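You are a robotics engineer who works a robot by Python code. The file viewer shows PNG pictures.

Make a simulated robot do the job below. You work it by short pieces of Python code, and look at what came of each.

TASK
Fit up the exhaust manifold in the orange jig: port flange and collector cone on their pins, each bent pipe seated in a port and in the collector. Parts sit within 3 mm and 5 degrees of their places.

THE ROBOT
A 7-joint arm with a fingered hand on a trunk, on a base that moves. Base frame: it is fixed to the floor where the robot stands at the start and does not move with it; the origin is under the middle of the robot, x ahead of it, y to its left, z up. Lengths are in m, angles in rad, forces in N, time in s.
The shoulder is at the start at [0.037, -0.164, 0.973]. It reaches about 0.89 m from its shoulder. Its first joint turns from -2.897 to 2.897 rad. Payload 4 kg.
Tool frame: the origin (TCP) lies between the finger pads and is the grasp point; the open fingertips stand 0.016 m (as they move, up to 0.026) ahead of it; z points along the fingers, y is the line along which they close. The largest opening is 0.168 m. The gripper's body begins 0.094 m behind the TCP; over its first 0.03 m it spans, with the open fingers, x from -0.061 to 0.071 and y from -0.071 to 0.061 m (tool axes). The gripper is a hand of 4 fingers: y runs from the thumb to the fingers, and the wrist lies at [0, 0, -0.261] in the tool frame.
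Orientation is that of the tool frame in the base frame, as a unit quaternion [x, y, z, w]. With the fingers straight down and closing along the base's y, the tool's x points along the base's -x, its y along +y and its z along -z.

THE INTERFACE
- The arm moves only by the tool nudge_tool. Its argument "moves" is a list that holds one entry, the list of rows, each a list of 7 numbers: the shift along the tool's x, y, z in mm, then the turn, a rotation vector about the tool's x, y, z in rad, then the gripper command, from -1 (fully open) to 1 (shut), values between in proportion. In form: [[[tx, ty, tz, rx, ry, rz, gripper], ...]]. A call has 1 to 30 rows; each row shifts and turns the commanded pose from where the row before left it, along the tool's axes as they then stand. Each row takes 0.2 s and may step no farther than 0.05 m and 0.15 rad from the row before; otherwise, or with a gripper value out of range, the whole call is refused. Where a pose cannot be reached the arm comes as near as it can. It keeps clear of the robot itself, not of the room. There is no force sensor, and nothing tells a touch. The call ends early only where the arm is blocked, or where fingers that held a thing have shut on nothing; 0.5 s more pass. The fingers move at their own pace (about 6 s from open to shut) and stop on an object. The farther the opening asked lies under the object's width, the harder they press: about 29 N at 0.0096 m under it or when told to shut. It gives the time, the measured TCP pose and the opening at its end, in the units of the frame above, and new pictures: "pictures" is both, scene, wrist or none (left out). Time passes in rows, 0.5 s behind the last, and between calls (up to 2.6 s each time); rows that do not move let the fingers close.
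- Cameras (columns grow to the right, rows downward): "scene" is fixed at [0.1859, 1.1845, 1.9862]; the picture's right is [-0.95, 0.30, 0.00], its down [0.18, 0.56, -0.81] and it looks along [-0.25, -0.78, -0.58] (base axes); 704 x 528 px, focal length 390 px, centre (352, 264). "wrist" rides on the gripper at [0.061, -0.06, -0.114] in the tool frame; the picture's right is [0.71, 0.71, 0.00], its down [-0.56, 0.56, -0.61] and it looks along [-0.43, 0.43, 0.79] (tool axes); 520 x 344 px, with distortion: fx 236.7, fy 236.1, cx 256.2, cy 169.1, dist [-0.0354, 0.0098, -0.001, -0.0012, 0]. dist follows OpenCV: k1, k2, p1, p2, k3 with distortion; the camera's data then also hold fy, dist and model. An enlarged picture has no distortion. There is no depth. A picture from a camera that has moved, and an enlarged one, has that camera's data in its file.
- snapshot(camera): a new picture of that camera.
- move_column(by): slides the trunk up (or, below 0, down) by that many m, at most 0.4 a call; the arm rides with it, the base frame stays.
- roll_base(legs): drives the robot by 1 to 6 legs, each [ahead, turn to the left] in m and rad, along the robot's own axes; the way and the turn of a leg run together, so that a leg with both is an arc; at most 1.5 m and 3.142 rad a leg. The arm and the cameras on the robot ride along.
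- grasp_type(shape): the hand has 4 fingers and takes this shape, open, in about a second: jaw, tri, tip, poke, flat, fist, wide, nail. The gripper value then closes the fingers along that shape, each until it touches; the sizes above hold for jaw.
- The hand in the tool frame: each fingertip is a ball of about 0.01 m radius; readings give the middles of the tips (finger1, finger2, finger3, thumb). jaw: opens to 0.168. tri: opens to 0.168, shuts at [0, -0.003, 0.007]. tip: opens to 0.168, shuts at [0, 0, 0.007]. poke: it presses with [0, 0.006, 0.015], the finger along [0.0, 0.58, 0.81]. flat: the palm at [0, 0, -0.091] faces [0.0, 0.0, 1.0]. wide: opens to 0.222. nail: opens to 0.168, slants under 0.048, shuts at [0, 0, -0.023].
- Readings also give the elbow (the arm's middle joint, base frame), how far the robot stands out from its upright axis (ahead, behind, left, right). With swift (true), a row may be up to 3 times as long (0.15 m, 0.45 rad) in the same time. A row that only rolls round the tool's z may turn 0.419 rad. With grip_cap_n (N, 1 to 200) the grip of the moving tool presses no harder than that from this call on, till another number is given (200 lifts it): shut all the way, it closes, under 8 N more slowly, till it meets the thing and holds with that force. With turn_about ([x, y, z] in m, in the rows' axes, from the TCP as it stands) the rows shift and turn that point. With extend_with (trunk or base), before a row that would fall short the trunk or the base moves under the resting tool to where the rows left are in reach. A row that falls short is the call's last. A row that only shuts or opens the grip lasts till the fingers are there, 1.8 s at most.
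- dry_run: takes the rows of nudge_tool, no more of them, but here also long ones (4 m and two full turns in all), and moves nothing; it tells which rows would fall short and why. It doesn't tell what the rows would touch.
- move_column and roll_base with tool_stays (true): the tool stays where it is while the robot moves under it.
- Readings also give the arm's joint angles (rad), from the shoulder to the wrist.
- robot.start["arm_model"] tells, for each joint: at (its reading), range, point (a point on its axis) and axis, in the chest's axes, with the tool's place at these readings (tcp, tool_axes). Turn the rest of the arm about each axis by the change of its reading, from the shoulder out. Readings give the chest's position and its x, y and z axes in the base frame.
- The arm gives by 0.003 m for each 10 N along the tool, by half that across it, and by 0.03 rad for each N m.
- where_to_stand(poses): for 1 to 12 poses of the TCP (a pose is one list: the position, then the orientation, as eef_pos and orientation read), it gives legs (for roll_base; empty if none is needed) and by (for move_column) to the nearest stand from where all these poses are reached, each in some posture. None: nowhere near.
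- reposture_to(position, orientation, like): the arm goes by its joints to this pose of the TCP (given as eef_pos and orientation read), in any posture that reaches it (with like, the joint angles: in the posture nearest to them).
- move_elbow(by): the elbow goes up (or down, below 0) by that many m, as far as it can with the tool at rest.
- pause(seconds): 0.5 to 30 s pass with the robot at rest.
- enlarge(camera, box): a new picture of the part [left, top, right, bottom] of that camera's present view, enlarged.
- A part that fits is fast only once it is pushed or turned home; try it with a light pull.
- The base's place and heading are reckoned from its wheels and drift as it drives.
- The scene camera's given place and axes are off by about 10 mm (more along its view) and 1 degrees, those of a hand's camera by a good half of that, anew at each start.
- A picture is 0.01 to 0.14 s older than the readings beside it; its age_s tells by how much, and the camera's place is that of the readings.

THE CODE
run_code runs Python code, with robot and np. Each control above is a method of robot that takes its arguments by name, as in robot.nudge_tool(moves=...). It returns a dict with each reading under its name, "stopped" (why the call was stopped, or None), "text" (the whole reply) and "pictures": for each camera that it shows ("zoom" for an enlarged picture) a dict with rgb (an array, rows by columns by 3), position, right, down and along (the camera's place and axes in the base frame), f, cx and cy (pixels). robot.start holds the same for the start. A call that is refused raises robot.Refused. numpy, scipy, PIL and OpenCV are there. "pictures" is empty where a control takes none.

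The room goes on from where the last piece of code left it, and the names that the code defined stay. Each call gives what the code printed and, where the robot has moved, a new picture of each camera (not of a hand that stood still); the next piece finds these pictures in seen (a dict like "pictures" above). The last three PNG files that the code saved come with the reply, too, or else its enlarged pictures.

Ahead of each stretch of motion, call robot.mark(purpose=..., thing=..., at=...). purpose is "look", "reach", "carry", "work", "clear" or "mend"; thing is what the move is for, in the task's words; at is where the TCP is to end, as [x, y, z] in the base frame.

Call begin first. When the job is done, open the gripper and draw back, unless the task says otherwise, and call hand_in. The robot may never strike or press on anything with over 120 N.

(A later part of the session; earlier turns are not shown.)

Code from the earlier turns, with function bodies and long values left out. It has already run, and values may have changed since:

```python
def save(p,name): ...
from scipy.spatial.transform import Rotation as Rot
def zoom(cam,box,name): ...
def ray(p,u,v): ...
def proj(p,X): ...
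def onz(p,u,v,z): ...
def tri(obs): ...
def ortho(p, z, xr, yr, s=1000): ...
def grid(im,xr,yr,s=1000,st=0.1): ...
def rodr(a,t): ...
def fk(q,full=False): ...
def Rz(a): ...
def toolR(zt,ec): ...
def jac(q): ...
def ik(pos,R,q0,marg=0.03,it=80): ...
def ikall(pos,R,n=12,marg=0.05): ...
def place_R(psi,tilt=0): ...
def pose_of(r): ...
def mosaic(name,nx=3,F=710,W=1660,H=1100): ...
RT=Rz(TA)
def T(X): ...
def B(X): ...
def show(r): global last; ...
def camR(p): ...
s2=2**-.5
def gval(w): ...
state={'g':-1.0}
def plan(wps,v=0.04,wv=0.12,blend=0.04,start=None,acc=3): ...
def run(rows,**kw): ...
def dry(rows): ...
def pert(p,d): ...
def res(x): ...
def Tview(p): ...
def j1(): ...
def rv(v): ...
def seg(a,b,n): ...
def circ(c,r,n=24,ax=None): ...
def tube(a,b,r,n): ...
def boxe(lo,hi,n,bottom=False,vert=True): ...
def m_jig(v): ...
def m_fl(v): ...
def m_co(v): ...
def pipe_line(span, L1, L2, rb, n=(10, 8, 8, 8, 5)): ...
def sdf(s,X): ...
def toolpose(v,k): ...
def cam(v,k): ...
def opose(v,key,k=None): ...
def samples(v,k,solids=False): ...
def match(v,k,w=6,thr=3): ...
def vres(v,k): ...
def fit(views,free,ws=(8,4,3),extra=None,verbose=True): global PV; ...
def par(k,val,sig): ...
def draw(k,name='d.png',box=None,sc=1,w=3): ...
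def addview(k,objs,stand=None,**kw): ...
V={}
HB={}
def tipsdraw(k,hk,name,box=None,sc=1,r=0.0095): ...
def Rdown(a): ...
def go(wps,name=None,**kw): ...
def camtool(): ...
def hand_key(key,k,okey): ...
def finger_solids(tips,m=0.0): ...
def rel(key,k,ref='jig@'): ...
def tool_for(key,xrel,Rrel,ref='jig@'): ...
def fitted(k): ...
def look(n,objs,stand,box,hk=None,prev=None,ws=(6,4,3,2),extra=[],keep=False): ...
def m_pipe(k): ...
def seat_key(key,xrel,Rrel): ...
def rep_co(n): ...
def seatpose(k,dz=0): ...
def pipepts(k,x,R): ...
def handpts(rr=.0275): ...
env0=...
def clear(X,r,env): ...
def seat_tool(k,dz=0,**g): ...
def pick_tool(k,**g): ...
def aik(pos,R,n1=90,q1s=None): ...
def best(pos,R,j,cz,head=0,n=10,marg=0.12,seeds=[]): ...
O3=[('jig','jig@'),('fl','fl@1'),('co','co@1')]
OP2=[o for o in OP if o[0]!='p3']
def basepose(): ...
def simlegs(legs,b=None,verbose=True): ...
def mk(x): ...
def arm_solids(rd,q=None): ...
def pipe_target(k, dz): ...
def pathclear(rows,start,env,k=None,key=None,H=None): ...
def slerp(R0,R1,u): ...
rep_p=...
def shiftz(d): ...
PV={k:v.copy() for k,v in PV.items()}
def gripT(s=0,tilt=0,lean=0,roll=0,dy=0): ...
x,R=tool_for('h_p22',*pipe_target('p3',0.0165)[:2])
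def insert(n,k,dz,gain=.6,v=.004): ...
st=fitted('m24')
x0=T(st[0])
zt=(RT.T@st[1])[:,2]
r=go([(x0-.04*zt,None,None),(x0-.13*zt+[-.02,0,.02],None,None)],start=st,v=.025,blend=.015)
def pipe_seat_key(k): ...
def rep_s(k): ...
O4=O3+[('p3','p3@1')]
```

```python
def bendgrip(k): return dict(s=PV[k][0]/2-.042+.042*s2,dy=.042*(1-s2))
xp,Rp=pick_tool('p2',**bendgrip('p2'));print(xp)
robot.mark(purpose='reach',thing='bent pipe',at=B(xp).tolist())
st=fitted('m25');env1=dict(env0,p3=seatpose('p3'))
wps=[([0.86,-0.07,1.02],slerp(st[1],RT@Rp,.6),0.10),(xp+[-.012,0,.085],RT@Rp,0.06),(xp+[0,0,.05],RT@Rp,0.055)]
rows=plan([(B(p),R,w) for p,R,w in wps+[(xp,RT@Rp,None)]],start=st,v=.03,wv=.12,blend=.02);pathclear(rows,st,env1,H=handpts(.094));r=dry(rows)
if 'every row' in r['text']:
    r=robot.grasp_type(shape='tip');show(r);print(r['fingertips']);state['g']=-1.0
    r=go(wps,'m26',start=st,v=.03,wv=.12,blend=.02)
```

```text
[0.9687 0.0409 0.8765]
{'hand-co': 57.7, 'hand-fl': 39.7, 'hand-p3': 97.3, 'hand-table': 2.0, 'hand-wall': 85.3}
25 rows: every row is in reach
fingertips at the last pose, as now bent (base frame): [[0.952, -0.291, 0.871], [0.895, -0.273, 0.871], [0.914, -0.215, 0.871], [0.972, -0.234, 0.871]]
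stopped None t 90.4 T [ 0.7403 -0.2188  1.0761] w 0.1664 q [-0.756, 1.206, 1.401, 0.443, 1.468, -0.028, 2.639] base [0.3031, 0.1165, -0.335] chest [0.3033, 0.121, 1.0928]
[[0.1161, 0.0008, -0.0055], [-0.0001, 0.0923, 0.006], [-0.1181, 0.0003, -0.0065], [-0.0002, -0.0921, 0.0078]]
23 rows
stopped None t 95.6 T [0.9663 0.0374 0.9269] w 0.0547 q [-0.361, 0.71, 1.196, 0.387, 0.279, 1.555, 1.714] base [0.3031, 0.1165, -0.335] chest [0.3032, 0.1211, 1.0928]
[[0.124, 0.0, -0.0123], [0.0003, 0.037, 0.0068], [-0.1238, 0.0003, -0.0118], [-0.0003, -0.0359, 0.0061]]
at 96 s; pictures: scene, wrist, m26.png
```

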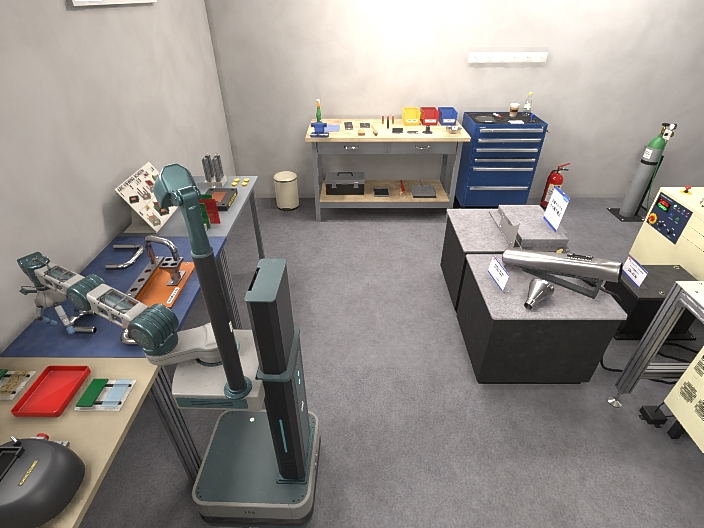

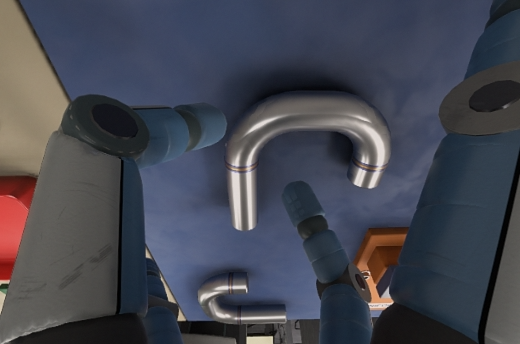

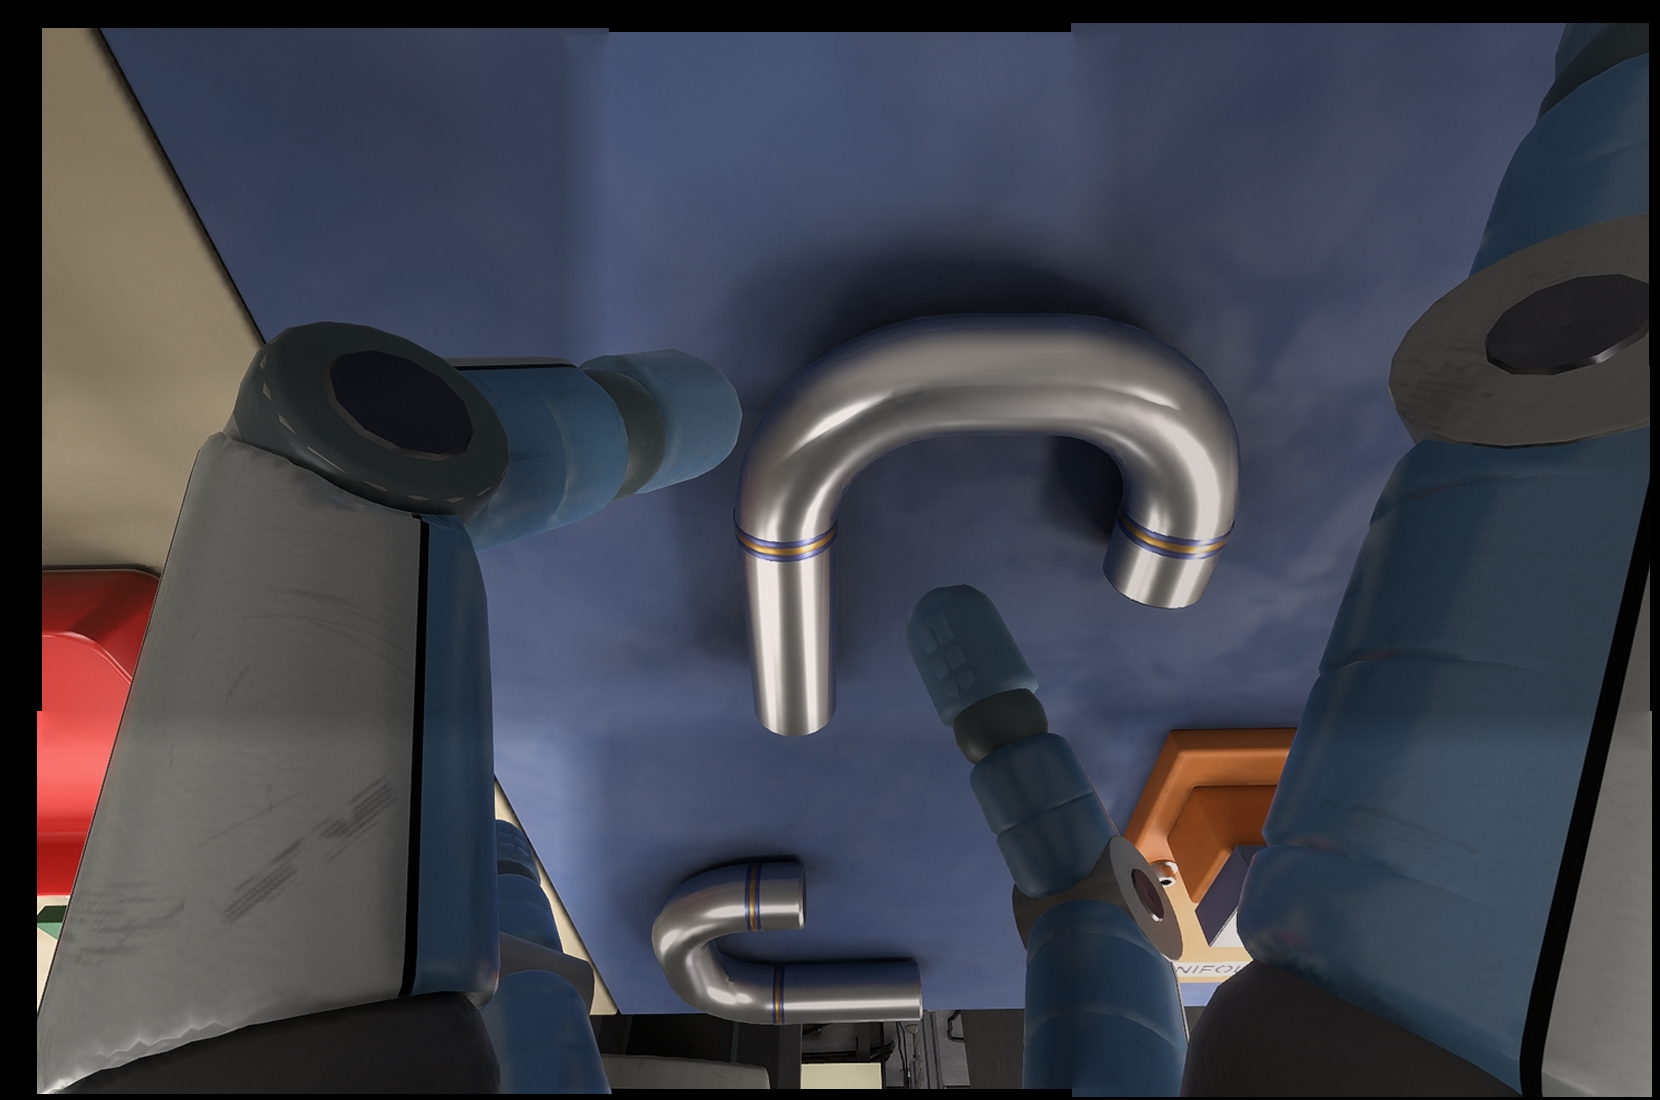

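```python
KN=[[0.01,0.028,0.044,0.057,0.094,0.124],[0.050,0.0635,0.0721,0.0773,0.0778,0.085],[-.040,-.0435,-.0469,-.0493,-.0499,-.055]]
def handpts2(rr=.02,rx=.124):
    tips=[[rx,0,-.012],[0,rr,.006],[-rx,0,-.012],[0,-rr,.006]];X=[];r=[]
    for s in finger_solids(tips)+[('c',[0,0,-.125],[0,0,-.15],.058),('c',[0,0,-.15],[0,0,-.26],.045),('c',[.066,-.066,-.13],[.066,-.066,-.13],.02)]:
        X.append(np.linspace(s[1],s[2],15));r+=[s[3]]*15
    return np.vstack(X),np.array(r)
env=dict(env1)
for k in['p2','p1']:
    s=seatpose(k)[2];Ls=[s[2]-.042,.066,s[1]-.084,.066,s[3]-.042];C=pipe_line(*s[1:5],[int(l*1000) for l in Ls])[0];print(k,'com',C.mean(0),'bend centre',s[1]/2-.042)
    for rr,dz in[(.02,0),(.03,0),(.02,.018),(.02,.024)]:
        H,hr=handpts2(rr);x,R,_=seatpose(k,dz);g,G=gripT(**bendgrip(k));print(k,rr,dz,clear((H@G.T+g)@R.T+x,hr,env))
    env[k]=seatpose(k)
addview('m26',O4+OP2,'B');fit(['m26','m21','s_p12'],['n_m26','p2@0','p1@0','p2','p1'],ws=(8,5,3,2,2))
xp,Rp=pick_tool('p2',**bendgrip('p2'));print(xp,toolpose(PV,'m26')[0]);draw('m26','d1.png',[600,280,1320,1050])
```

```text
p2 com [0.0115 0.0372 0.    ] bend centre 0.011033008588991054
p2 0.02 0 {'co': 11.1, 'fl': 14.2, 'p3': 24.1}
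p2 0.03 0 {'co': 6.0, 'fl': 14.2, 'p3': 24.1}
p2 0.02 0.018 {'co': 15.2, 'fl': 30.8, 'p3': 39.2}
p2 0.02 0.024 {'co': 18.6, 'fl': 36.2, 'p3': 38.7}
p1 com [0.012  0.0361 0.    ] bend centre 0.015118298293979308
p1 0.02 0 {'co': 34.1, 'fl': 8.3, 'p3': 57.9, 'p2': 35.5}
p1 0.03 0 {'co': 32.0, 'fl': 8.3, 'p3': 57.9, 'p2': 36.1}
p1 0.02 0.018 {'co': 36.4, 'fl': 23.4, 'p3': 67.8, 'p2': 34.5}
p1 0.02 0.024 {'co': 38.4, 'fl': 28.4, 'p3': 71.6, 'p2': 34.8}
{'m26': (374, 0.33), 'm21': (276, 0.21), 's_p12': (582, 0.23)}
n_m26 [-0.0006  0.     -0.      0.0001 -0.0004  0.0012] sd*1000 [0.2 0.2 0.2 1.1 0.7 0.9]
p2@0 [ 0.9806 -0.      1.5567] sd*1000 [0.2 0.2 3.1]
p1@0 [0.6677 0.1191 3.1764] sd*1000 [0.4 0.2 4.8]
p2 [0.1062 0.1201 0.0642] sd*1000 [0.2 0.3 0.2]
p1 [0.1142 0.12   0.064 ] sd*1000 [0.3 0.3 0.3]
[0.9689 0.0409 0.8765] [0.9687 0.0403 0.9266]
at 96 s; pictures: d1.png
```

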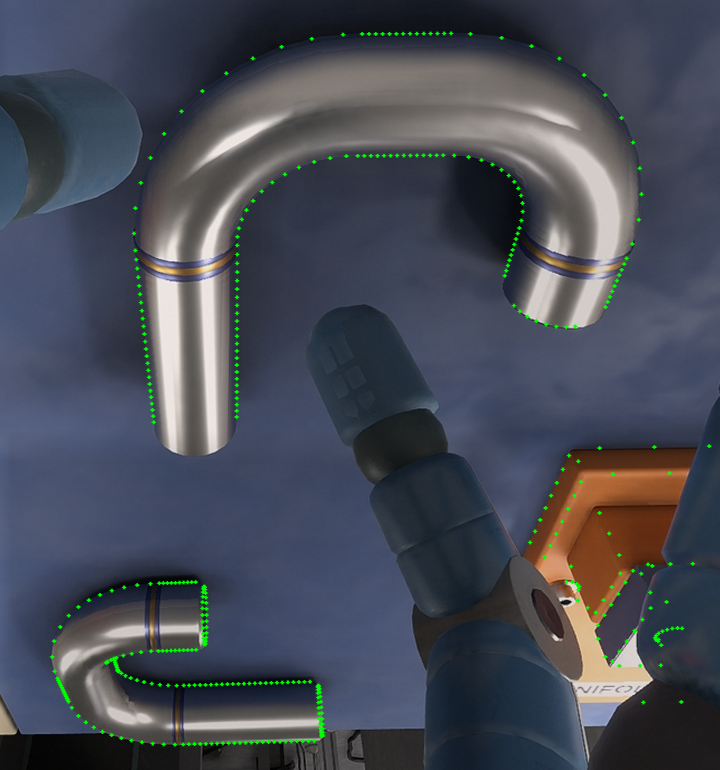

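```python
r=go([([xp[0],xp[1],0.8768],RT@Rp,0.05)],start=fitted('m26'),v=0.016)
r=run([[0,0,0,0,0,0,1.0]]);print(r['fingertips']);mosaic('m27')
addview('m27',O4+OP2,'B');hand_key('h_p27','m27','p2@0');OP3=[o for o in OP2 if o[0]!='p2'];V['m27']['objs']=O4+OP3+[('p2','h_p27')]
fit(['m27'],['n_m27','h_p27'],ws=(8,5,3,2))
```

```text
6 rows
stopped None t 97.2 T [0.9669 0.0398 0.8769] w 0.05 q [-0.407, 0.764, 1.407, 0.155, 0.305, 1.581, 1.682] base [0.3031, 0.1165, -0.335] chest [0.303, 0.1211, 1.0929]
[[0.1232, 0.0, -0.0123], [0.0, 0.0346, 0.0063], [-0.1245, 0.0, -0.0129], [-0.0003, -0.0342, 0.007]]
stopped None t 99.4 T [0.966  0.0389 0.8783] w 0.0238 q [-0.408, 0.764, 1.398, 0.171, 0.304, 1.573, 1.682] base [0.3031, 0.1165, -0.335] chest [0.303, 0.1209, 1.0928]
[[0.112, 0.0, -0.0025], [0.0004, 0.0227, 0.0058], [-0.112, 0.0006, -0.003], [0.0006, -0.0184, 0.0054]]
{'m27': (236, 0.26)}
n_m27 [ 0.      0.0001 -0.0002  0.0002 -0.0008 -0.0003] sd*1000 [0.4 0.3 0.3 1.1 0.9 1.1]
h_p27 [ 0.0377  0.0207  0.0032  0.0007 -0.0049 -0.0004] sd*1000 [0.2 0.3 0.3 6.6 4.  3.8]
at 99 s; pictures: scene, wrist, m27.png
```

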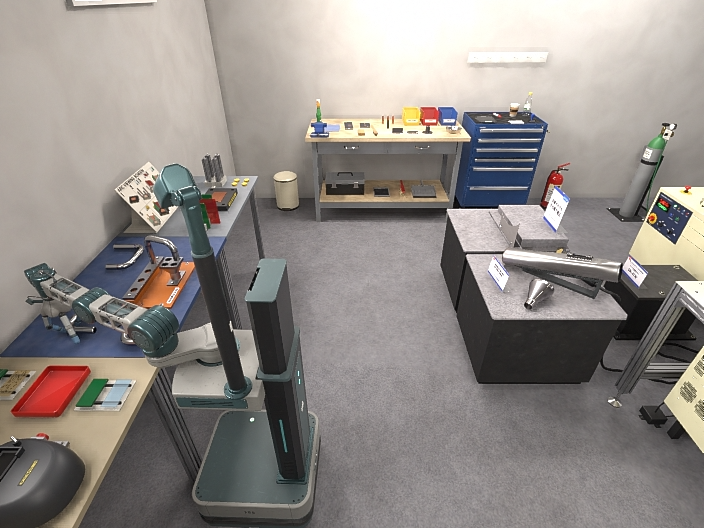

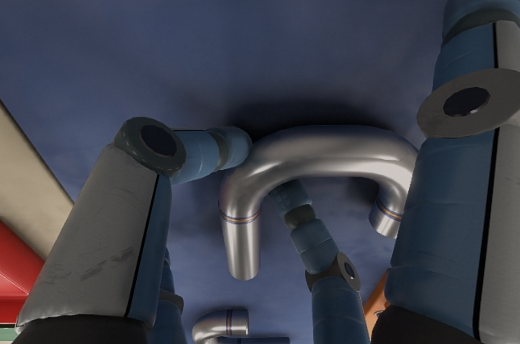

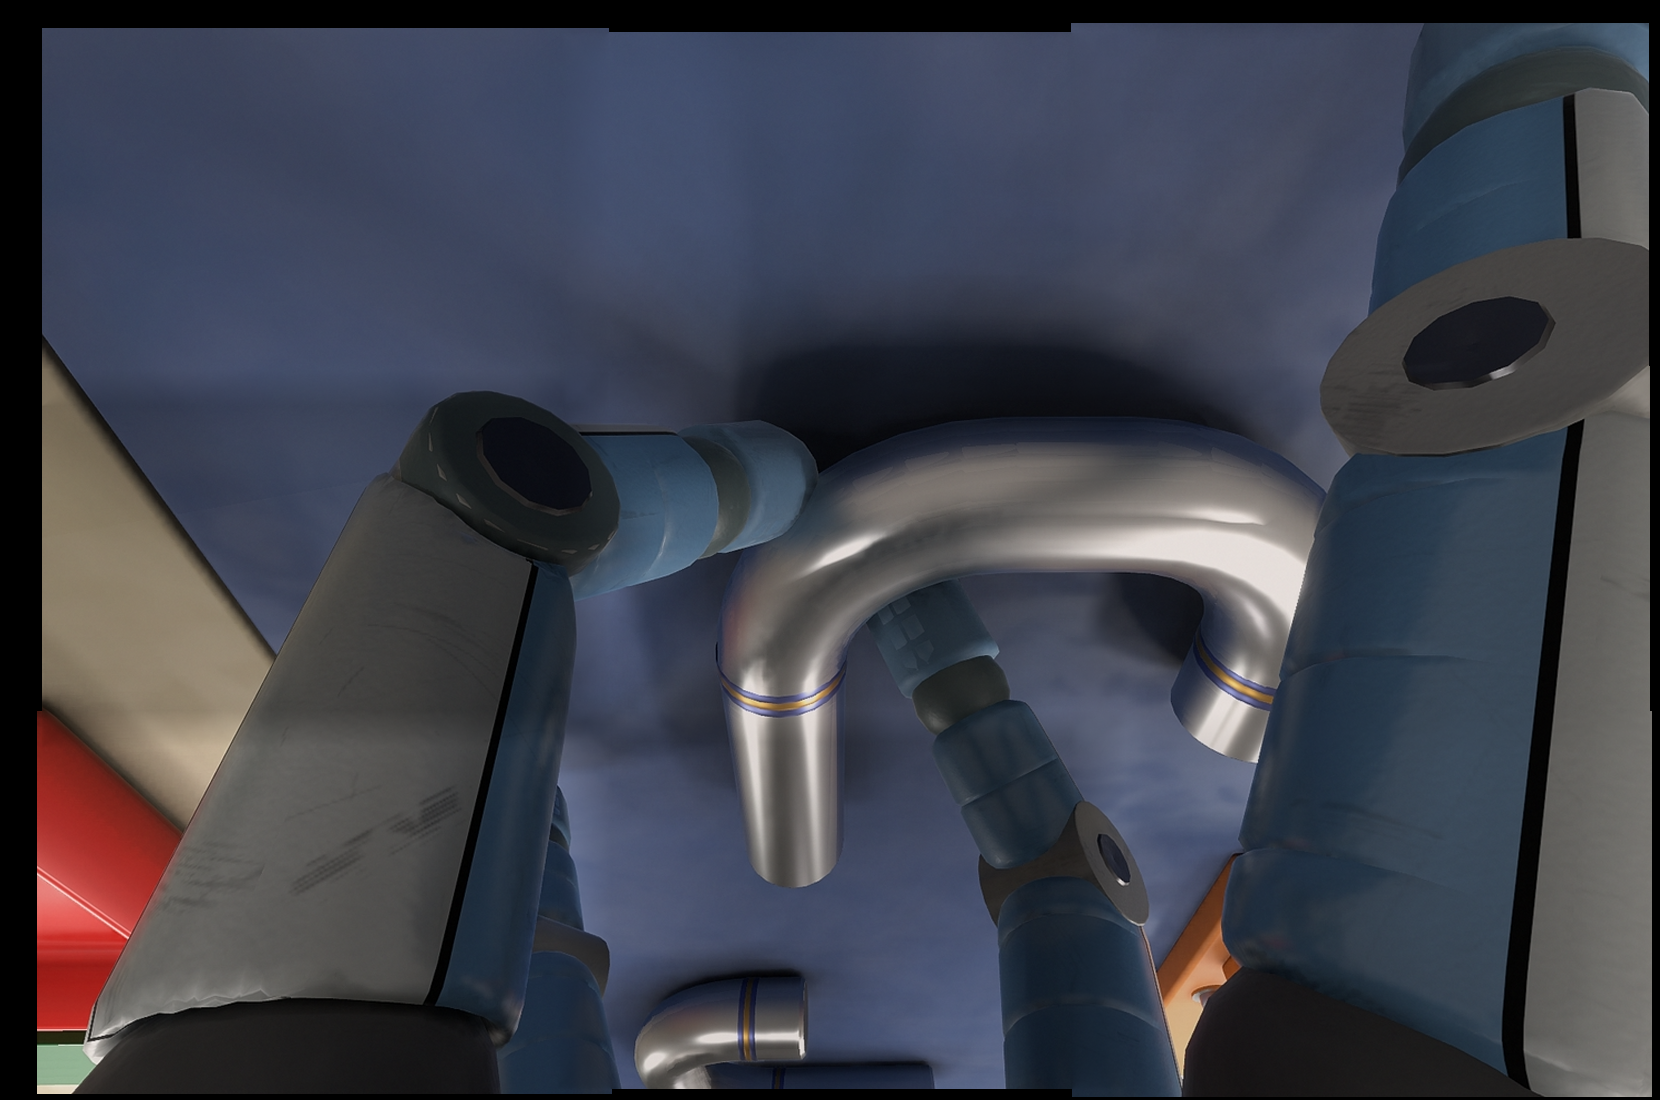

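```python
xs,Rs=tool_for('h_p27',*pipe_target('p2',0)[:2])
robot.mark(purpose='carry',thing='bent pipe',at=B(xs).tolist())
st=fitted('m27');x0=T(st[0])
r=go([(x0+[-.002,0,.025],None,None),(x0+[-.015,-.005,.07],None,None)],start=st,v=.016,blend=.015,acc=4)
look(28,O4+OP3,'B',[30,270,118,336],('p2','h_p28'),'h_p27',ws=(12,8,5,3,2));draw('m28','d1.png',[600,380,1350,950])
```

```text
8 rows
stopped None t 101.4 T [0.952  0.0342 0.9478] w 0.0241 q [-0.393, 0.77, 1.138, 0.424, 0.297, 1.588, 1.67] base [0.3031, 0.1165, -0.335] chest [0.3034, 0.1209, 1.0928]
[[0.1048, 0.0004, 0.001], [0.0007, 0.0221, 0.0071], [-0.1048, 0.0009, 0.0022], [0.0002, -0.017, 0.0057]]
{'m28': (328, 0.31), 's28': (61, 0.31)}
n_m28 [-0.0001 -0.0005 -0.0002 -0.0006 -0.0008  0.0015] sd*1000 [0.3 0.3 0.2 1.1 0.8 0.9]
h_p28 [ 0.0377  0.0208  0.0051 -0.0136 -0.0501  0.0013] sd*1000 [0.2 0.2 0.2 4.1 3.5 3. ]
at 101 s; pictures: scene, wrist, d1.png
```

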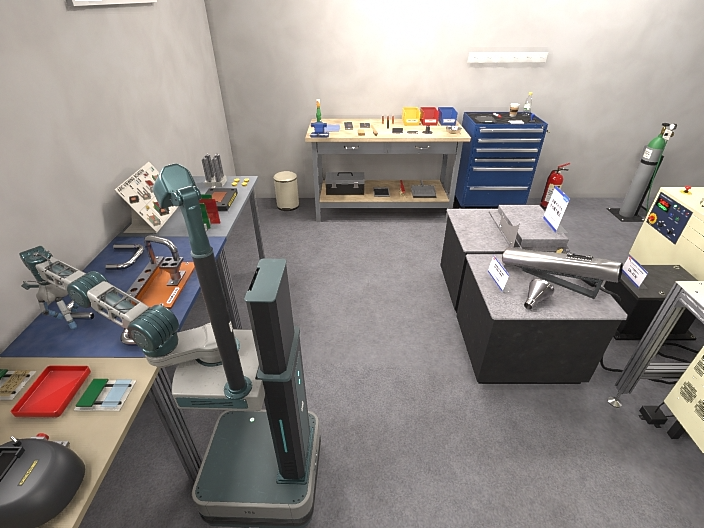

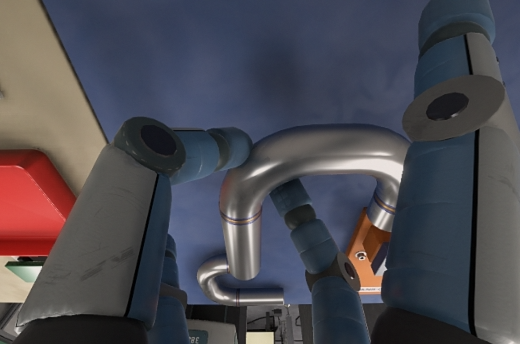

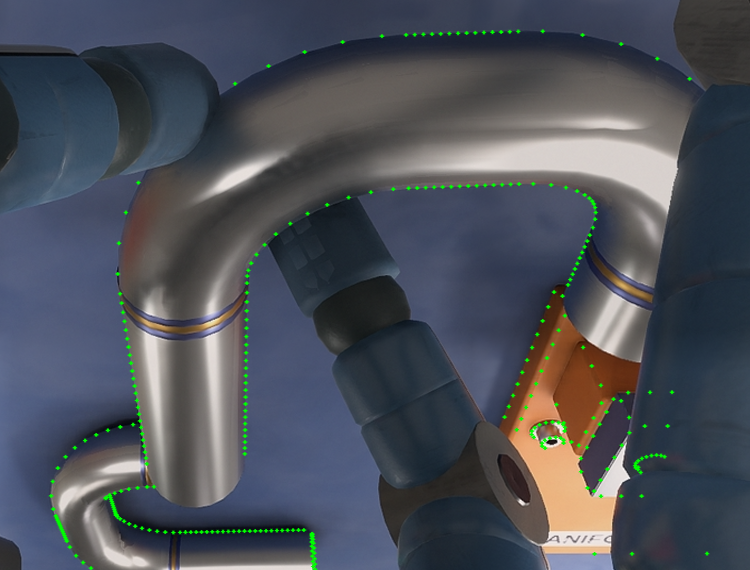

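```python
def handpts2(rr=.02,rx=.124,zx=-.012):
    tips=[[rx,0,zx],[0,rr,.006],[-rx,0,zx],[0,-rr,.006]];X=[];r=[]
    for s in finger_solids(tips)+[('c',[0,0,-.125],[0,0,-.15],.058),('c',[0,0,-.15],[0,0,-.26],.045),('c',[.066,-.066,-.13],[.066,-.066,-.13],.02)]:
        X.append(np.linspace(s[1],s[2],15));r+=[s[3]]*15
    return np.vstack(X),np.array(r)
for rx,zx in[(.105,.002),(.094,.007)]:
    for dz in(0,.018):
        H,hr=handpts2(.022,rx,zx);x,R,_=seatpose('p2',dz);g,G=gripT(**bendgrip('p2'));print(rx,dz,clear((H@G.T+g)@R.T+x,hr,env1))
HB['h_pm']=HB['h_p27'];PV['h_pm']=(PV['h_p27']+PV['h_p28'])/2
xh,Rh=tool_for('h_pm',*pipe_target('p2',0.03)[:2]);st=fitted('m28')
wps=[([0.89,-0.06,1.04],slerp(st[1],Rh,.4),None),(xh+[-.005,.11,.025],Rh,None),(xh+[-.003,.04,0],Rh,None)]
rows=plan([(B(p),R,w) for p,R,w in wps],start=st,v=.028,wv=.1,blend=.025);pathclear(rows,st,env1,'p2','h_pm',handpts2(.022,.1,.005))
r=dry(plan([(B(p),R,w) for p,R,w in wps+[(xh-[0,0,.012],Rh,None),(xh-[0,0,.033],Rh,None)]],start=st,v=.03,wv=.11,blend=.02))
if 'every row' in r['text']:
    r=run(rows);print(r['fingertips'])
    look(29,O4+OP3,'B',[110,228,198,294],('p2','h_p29'),'h_pm',ws=(12,8,5,3,2));rep_p(29,'p2');draw('m29','d1.png',[450,300,1350,1100]);draw('s29','d2.png',sc=1.3)
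```

```text
0.105 0 {'co': 10.2, 'fl': 16.0, 'p3': 10.0}
0.105 0.018 {'co': 13.8, 'fl': 33.2, 'p3': 24.5}
0.094 0 {'co': 10.2, 'fl': 17.2, 'p3': 4.4}
0.094 0.018 {'co': 13.8, 'fl': 34.7, 'p3': 17.5}
{'hand-co': 34.1, 'hand-fl': 43.5, 'hand-p3': 55.4, 'hand-table': 73.6, 'hand-wall': 101.3, 'pipe-co': 2.6, 'pipe-fl': -4.7, 'pipe-p3': 26.3, 'pipe-table': 57.3, 'pipe-wall': 187.3}
26 rows: every row is in reach
fingertips at the last pose, as now bent (base frame): [[0.575, -0.5, 1.079], [0.631, -0.516, 0.99], [0.72, -0.529, 0.931], [0.659, -0.52, 1.017]]
stopped None t 106.8 T [ 0.7686 -0.2546  1.0381] w 0.0235 q [-1.354, 1.969, 1.515, 0.314, 0.84, -0.171, 2.548] base [0.3031, 0.1165, -0.335] chest [0.3034, 0.1208, 1.0923]
[[0.1048, 0.0004, 0.001], [0.0007, 0.0221, 0.0071], [-0.1048, 0.0009, 0.0022], [0.0002, -0.017, 0.0057]]
{'m29': (337, 0.4), 's29': (620, 0.3)}
n_m29 [ 0.0002 -0.0002  0.0001 -0.0003 -0.0001  0.0002] sd*1000 [0.1 0.2 0.1 1.1 1.  1. ]
h_p29 [ 0.0374  0.0209  0.0033 -0.0211 -0.0242 -0.0089] sd*1000 [0.2 0.2 0.3 6.4 3.4 3.7]
short [-2.7122 40.2692 14.2533] long [-3.0413 39.0583 15.3513] rot [-0.0166  0.0022 -0.008 ]
at 107 s; pictures: scene, wrist, d1.png, d2.png
```

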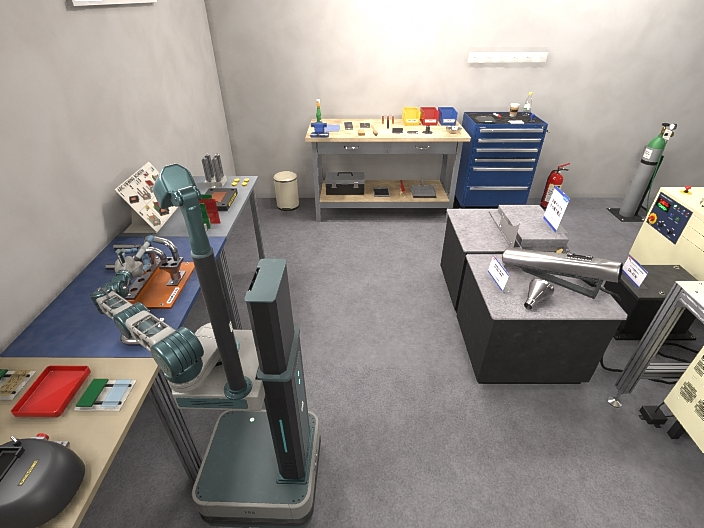

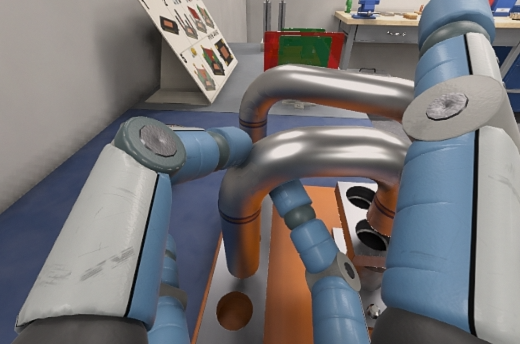

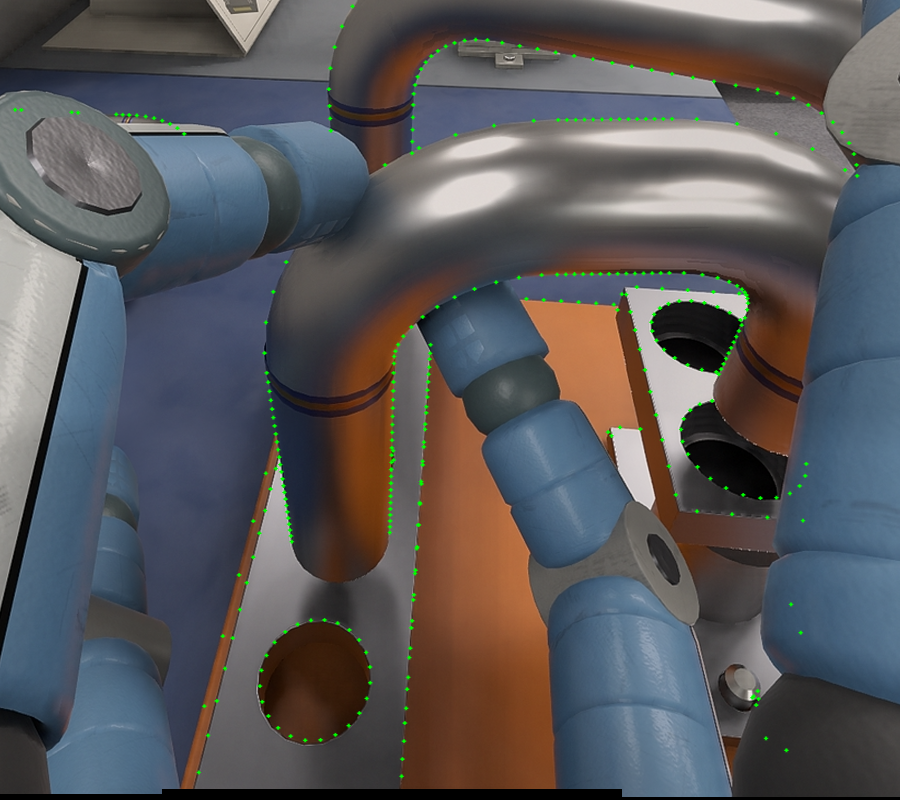

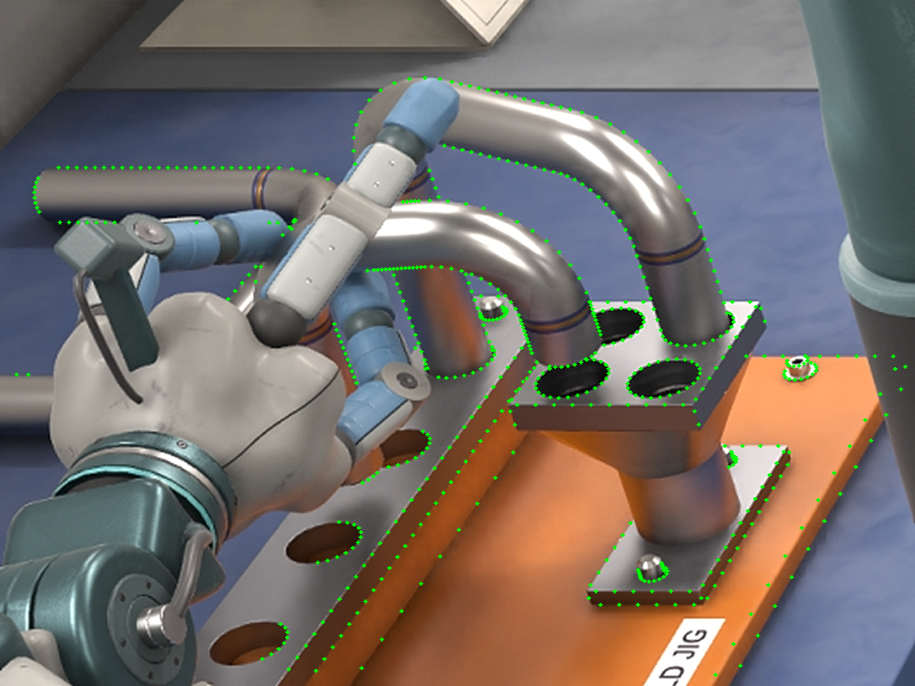

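```python
xh,Rh=tool_for('h_p29',*pipe_target('p2',0.0175)[:2]);st=fitted('m29')
wps=[(xh+[0,.009,.003],Rh,None),(xh,Rh,None)]
rows=plan([(B(p),R,w) for p,R,w in wps+[(xh-[0,0,.018],Rh,None)]],start=st,v=.004,blend=.004);pathclear(rows,st,dict(env1,p3=(*rel('p3@1',None),seatpose('p3')[2])),'p2','h_p29',handpts2(.022,.105,.002))
r=go(wps,start=st,v=.011,blend=.004)
look(30,O4+OP3,'B',[110,228,198,294],('p2','h_p30'),'h_p29');rep_p(30,'p2');draw('m30','d1.png',[650,380,1350,1000],1.3);draw('s30','d2.png',[220,0,620,350],sc=2.2)
```

```text
{'hand-co': 10.6, 'hand-fl': 16.8, 'hand-p3': 10.3, 'hand-table': 61.7, 'hand-wall': 304.7, 'pipe-co': -20.9, 'pipe-fl': -35.2, 'pipe-p3': 7.9, 'pipe-table': 26.8, 'pipe-wall': 362.8}
6 rows
stopped None t 108.5 T [ 0.7727 -0.2958  1.0256] w 0.0235 q [-1.168, 1.866, 1.529, 0.316, 0.756, -0.187, 2.536] base [0.3031, 0.1165, -0.335] chest [0.3034, 0.1208, 1.0923]
[[0.1048, 0.0004, 0.001], [0.0007, 0.0221, 0.0071], [-0.1048, 0.0009, 0.0022], [0.0002, -0.017, 0.0057]]
{'m30': (309, 0.4), 's30': (597, 0.3)}
n_m30 [ 0.0003 -0.      0.     -0.0003 -0.0004  0.0003] sd*1000 [0.1 0.2 0.1 1.2 1.1 1.1]
h_p30 [ 0.0375  0.0213  0.0035 -0.0198 -0.0225 -0.0134] sd*1000 [0.2 0.2 0.3 5.6 3.3 3.3]
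short [0.6936 0.0791 2.8356] long [ 0.2794 -0.5432  3.9108] rot [-0.0054  0.0025 -0.0079]
at 109 s; pictures: scene, wrist, d1.png, d2.png
```

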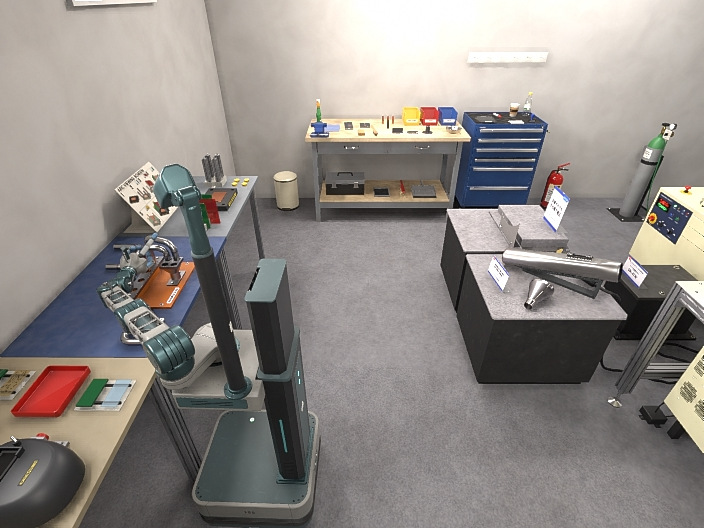

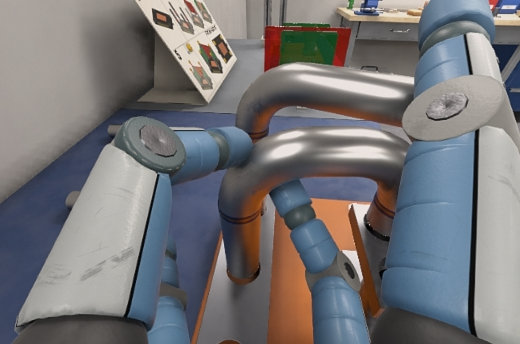

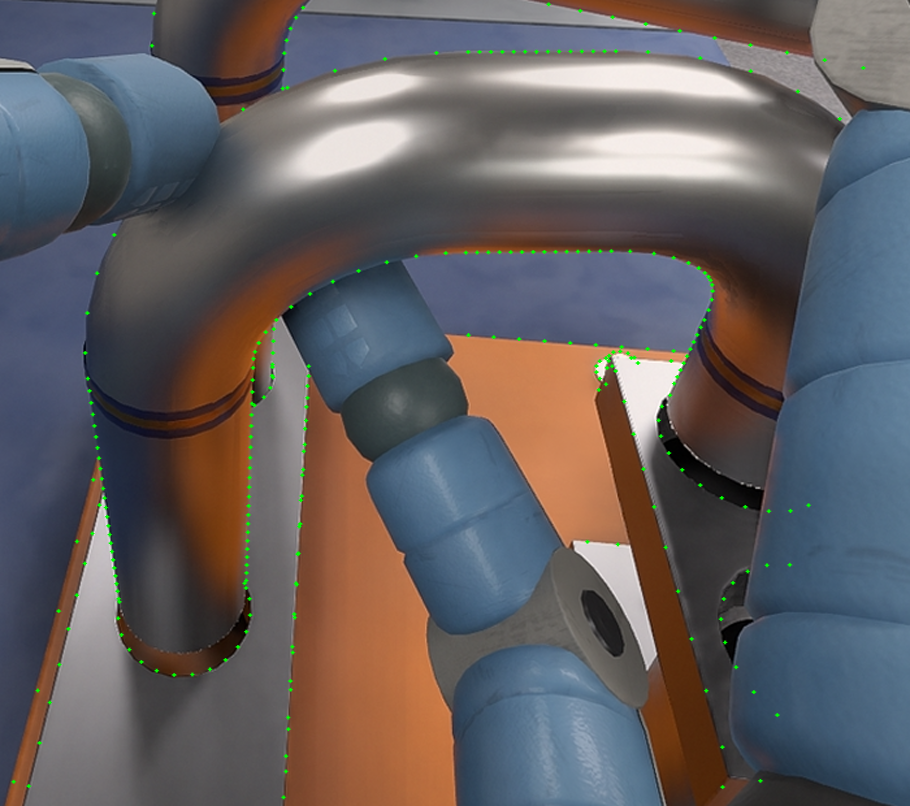

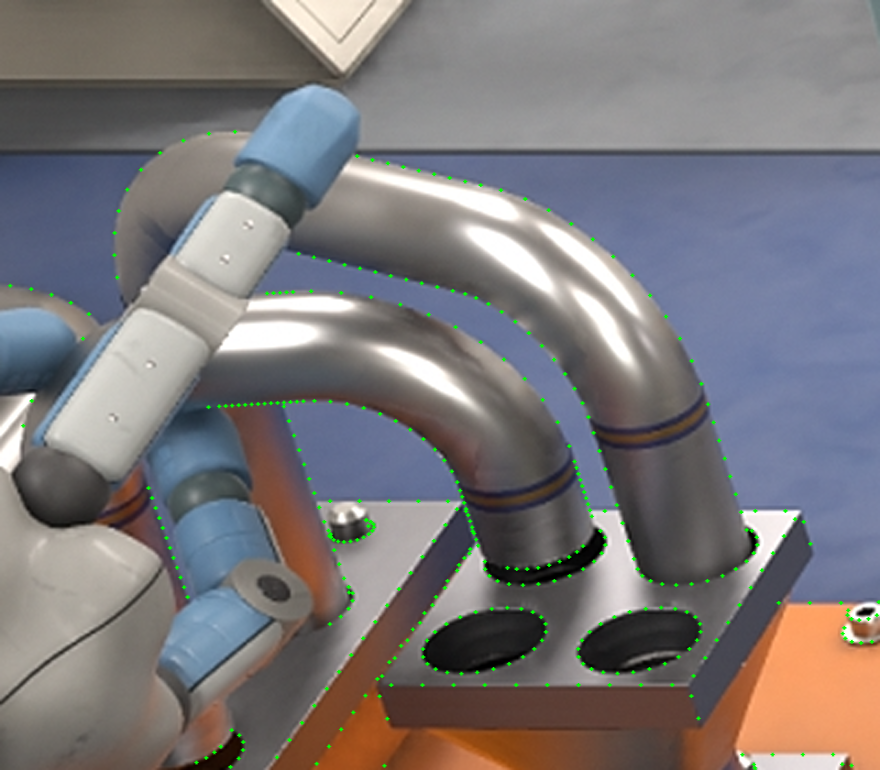

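```python
r=insert(30,'p2',-0.0003)
look(31,O4+OP3,'B',[110,228,198,294],('p2','h_p31'),'h_p30');rep_p(31,'p2');draw('m31','d1.png',[650,380,1350,1000],1.0);draw('s31','d2.png',[220,0,620,350],sc=1.8)
```

```text
7 rows
stopped None t 110.2 T [ 0.7718 -0.2946  1.0077] w 0.0235 q [-1.152, 1.852, 1.555, 0.321, 0.756, -0.201, 2.553] base [0.3031, 0.1165, -0.335] chest [0.3033, 0.1207, 1.0923]
[[0.1048, 0.0004, 0.001], [0.0004, 0.0221, 0.0064], [-0.1048, 0.0009, 0.0022], [0.0002, -0.017, 0.0057]]
{'m31': (332, 0.47), 's31': (576, 0.31)}
n_m31 [ 0.0006 -0.0004 -0.     -0.0003 -0.0004 -0.0003] sd*1000 [0.1 0.2 0.1 1.  0.8 0.8]
h_p31 [ 0.0378  0.021   0.0032 -0.0266 -0.0257 -0.0136] sd*1000 [0.3 0.3 0.4 8.3 3.8 4.2]
short [ -0.0433   0.1748 -14.2667] long [ -0.8151  -0.0662 -13.7794] rot [-0.0023  0.0001 -0.0023]
at 110 s; pictures: scene, wrist, d1.png, d2.png
```

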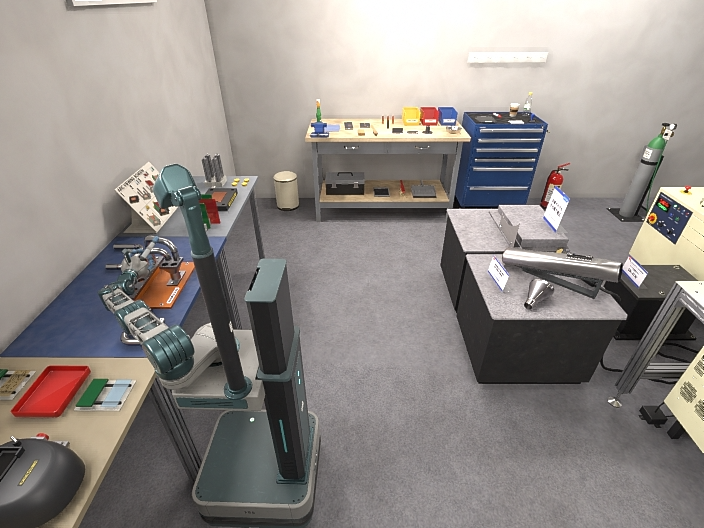

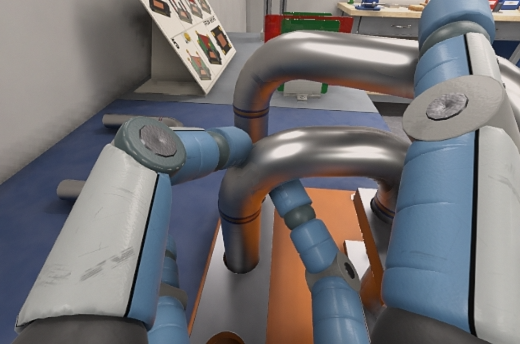

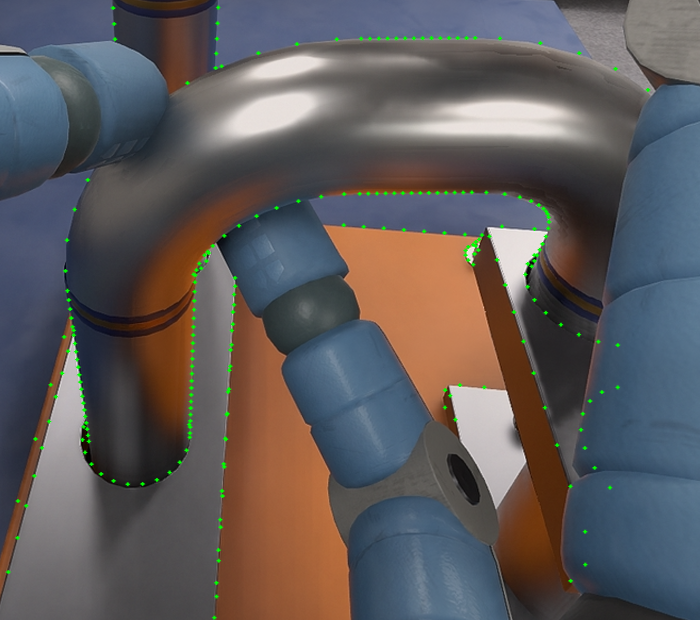

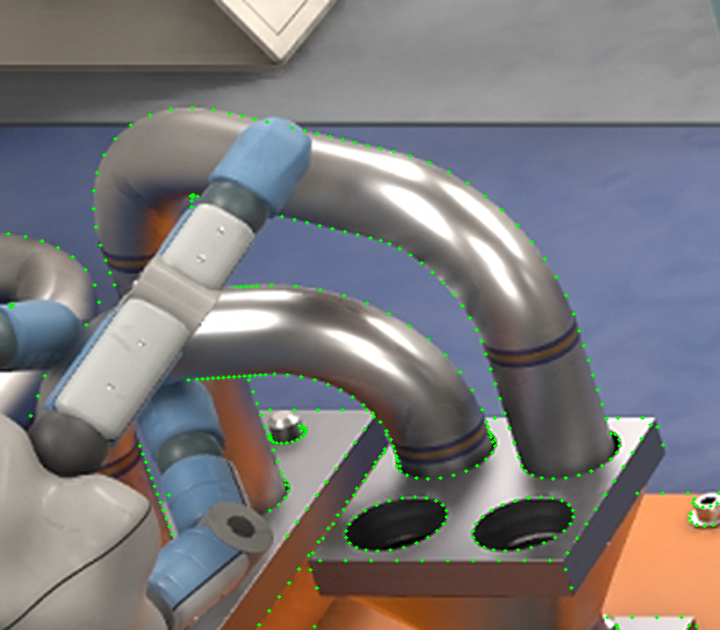

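```python
st=fitted('m31');x0=T(st[0]);env2=dict(env1,p2=seatpose('p2'))
wps=[(x0+[-.002,.04,0.001],None,None),(x0+[-.012,.10,.03],None,None)]
rows=plan([(B(p),R,w) for p,R,w in wps],start=st,v=.004,blend=.012);pathclear(rows,st,env2,H=handpts2(.03,.115,-.005))
robot.mark(purpose='clear',thing='bent pipe',at=B(wps[-1][0]).tolist())
r=run([[0,0,0,0,0,0,gval(0.042)]]);print(r['fingertips'])
r=go(wps,start=st,v=.022,blend=.012)
pipe_seat_key('p2');O5=O4+[('p2','p2@1')]
look(32,O5+OP3,'B',[110,228,198,294],extra=['p3@1','p2@1']);rep_s('p3');rep_s('p2');draw('m32','d1.png',[450,200,1360,1100])
xp,Rp=pick_tool('p1',**bendgrip('p1'));print(xp);st=fitted('m32')
wps=[([0.68,0.0,1.02],slerp(st[1],RT@Rp,.6),0.05),(xp+[0.005,-.01,.085],RT@Rp,0.055),(xp+[0,0,.05],RT@Rp,0.055)]
rows=plan([(B(p),R,w) for p,R,w in wps+[(xp,RT@Rp,None)]],start=st,v=.03,wv=.12,blend=.02);pathclear(rows,st,env2,H=handpts2(.037));r=dry(rows)
```

```text
{'hand-co': 5.9, 'hand-fl': 16.2, 'hand-p3': 19.3, 'hand-p2': 4.8, 'hand-table': 55.1, 'hand-wall': 299.0}
stopped None t 111.5 T [ 0.7718 -0.2946  1.0077] w 0.0428 q [-1.15, 1.85, 1.555, 0.321, 0.756, -0.201, 2.55] base [0.3031, 0.1165, -0.335] chest [0.3033, 0.121, 1.0923]
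[[0.1232, -0.0004, -0.0111], [0.0, 0.031, 0.0063], [-0.1227, -0.0004, -0.012], [-0.0001, -0.0309, 0.0072]]
7 rows
stopped None t 113.4 T [ 0.7592 -0.1948  1.0376] w 0.043 q [-1.627, 2.103, 1.484, 0.365, 0.972, -0.134, 2.571] base [0.3031, 0.1165, -0.335] chest [0.3031, 0.1211, 1.0923]
[[0.1239, 0.0008, -0.0123], [0.0, 0.031, 0.0063], [-0.1237, -0.0002, -0.0128], [-0.0001, -0.0309, 0.0072]]
{'m32': (623, 0.42), 's32': (675, 0.29)}
n_m32 [ 0.0006 -0.      0.0001  0.0003 -0.0005  0.0006] sd*1000 [0.1 0.2 0.2 0.9 0.9 0.7]
p3@1 [ 0.7152 -0.3345  1.0566  0.0001  0.0001 -0.002 ] sd*1000 [0.3 0.3 0.2 4.9 3.2 2.8]
p2@1 [ 0.7346 -0.3008  1.0195  0.0055  0.0024 -0.0048] sd*1000 [ 0.3  0.6  0.3 11.4  5.6  6. ]
p3 short [  0.8616   0.5547 -14.2074] long [ -0.5342   0.7571 -14.0569] rot deg [0.0041 0.1157 0.0066]
p2 short [ -0.1433   0.0095 -14.4508] long [ -1.1299  -0.3133 -14.3887] rot deg [0.3305 0.2771 0.0949]
[0.6233 0.1052 0.8765]
{'hand-co': 61.9, 'hand-fl': -9.9, 'hand-p3': 118.2, 'hand-p2': 77.9, 'hand-table': 0.0, 'hand-wall': 311.3}
16 rows: every row is in reach
fingertips at the last pose, as now bent (base frame): [[0.732, -0.029, 0.889], [0.639, -0.117, 0.871], [0.516, -0.15, 0.89], [0.609, -0.063, 0.87]]
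at 113 s; pictures: scene, wrist, d1.png
```

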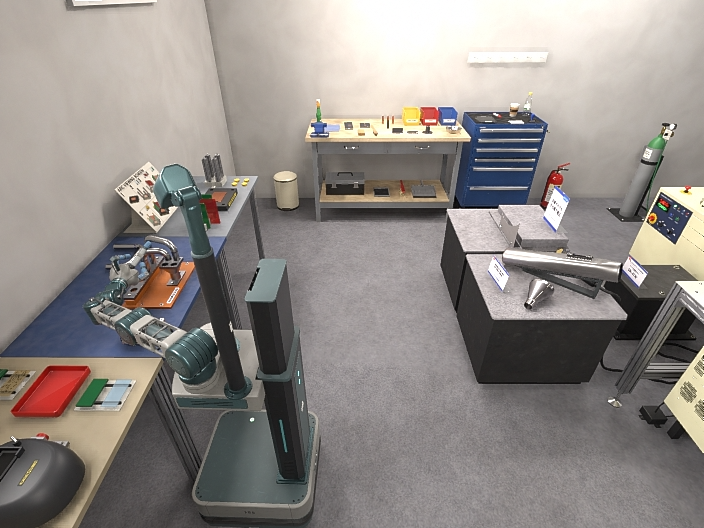

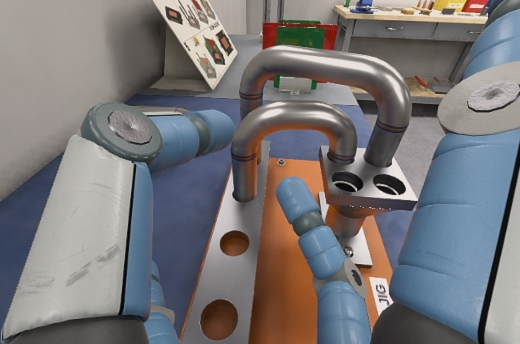

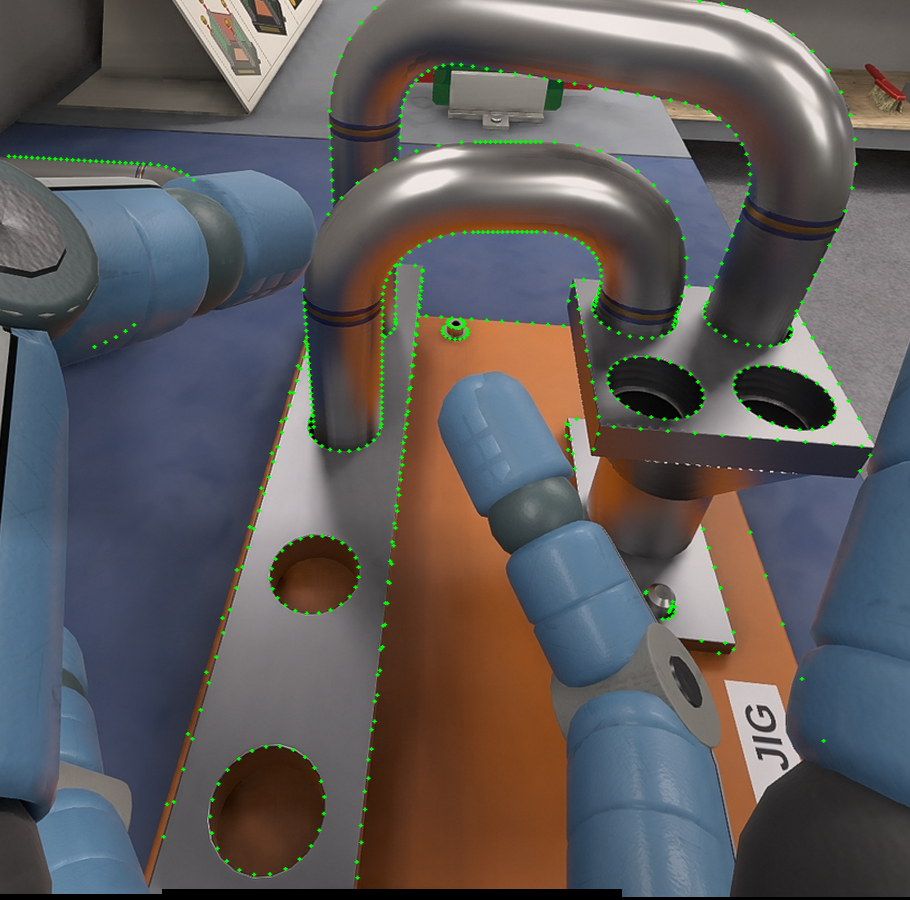

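```python
def swing(R0,R1,u,sign):
    # tool axis by the shortest swing, roll about it in the asked sense
    z0,z1=R0[:,2],R1[:,2];ax=np.cross(z0,z1);ang=np.arctan2(np.linalg.norm(ax),z0@z1);ax/=np.linalg.norm(ax)
    M=(rv(ax*ang)@R0).T@R1;tw=np.arctan2(M[1,0],M[0,0])
    if tw*sign<0:tw+=sign*2*np.pi
    u=np.broadcast_to(u,2)
    return rv(ax*ang*u[0])@R0@Rz(tw*u[1])
R1=RT@Rp
wps=[([0.74,-0.11,1.06],swing(st[1],R1,(.35,.3),-1),0.05),([0.68,0.02,1.02],swing(st[1],R1,(.75,.68),-1),0.05),(xp+[0.005,-.01,.085],R1,0.055),(xp+[0,0,.05],R1,0.055)]
rows=plan([(B(p),R,w) for p,R,w in wps],start=st,v=.03,wv=.14,blend=.03);pathclear(rows,st,env2,H=handpts2(.037));print(len(rows))
r=dry(plan([(B(p),R,w) for p,R,w in wps+[(xp,R1,None)]],start=st,v=.03,wv=.14,blend=.03))
```

```text
{'hand-co': 63.2, 'hand-fl': 6.6, 'hand-p3': 118.2, 'hand-p2': 78.1, 'hand-table': 50.0, 'hand-wall': 311.3}
28
30 rows: every row is in reach
fingertips at the last pose, as now bent (base frame): [[0.732, -0.029, 0.889], [0.639, -0.116, 0.871], [0.516, -0.15, 0.89], [0.608, -0.062, 0.87]]
at 113 s; pictures: scene, wrist
```

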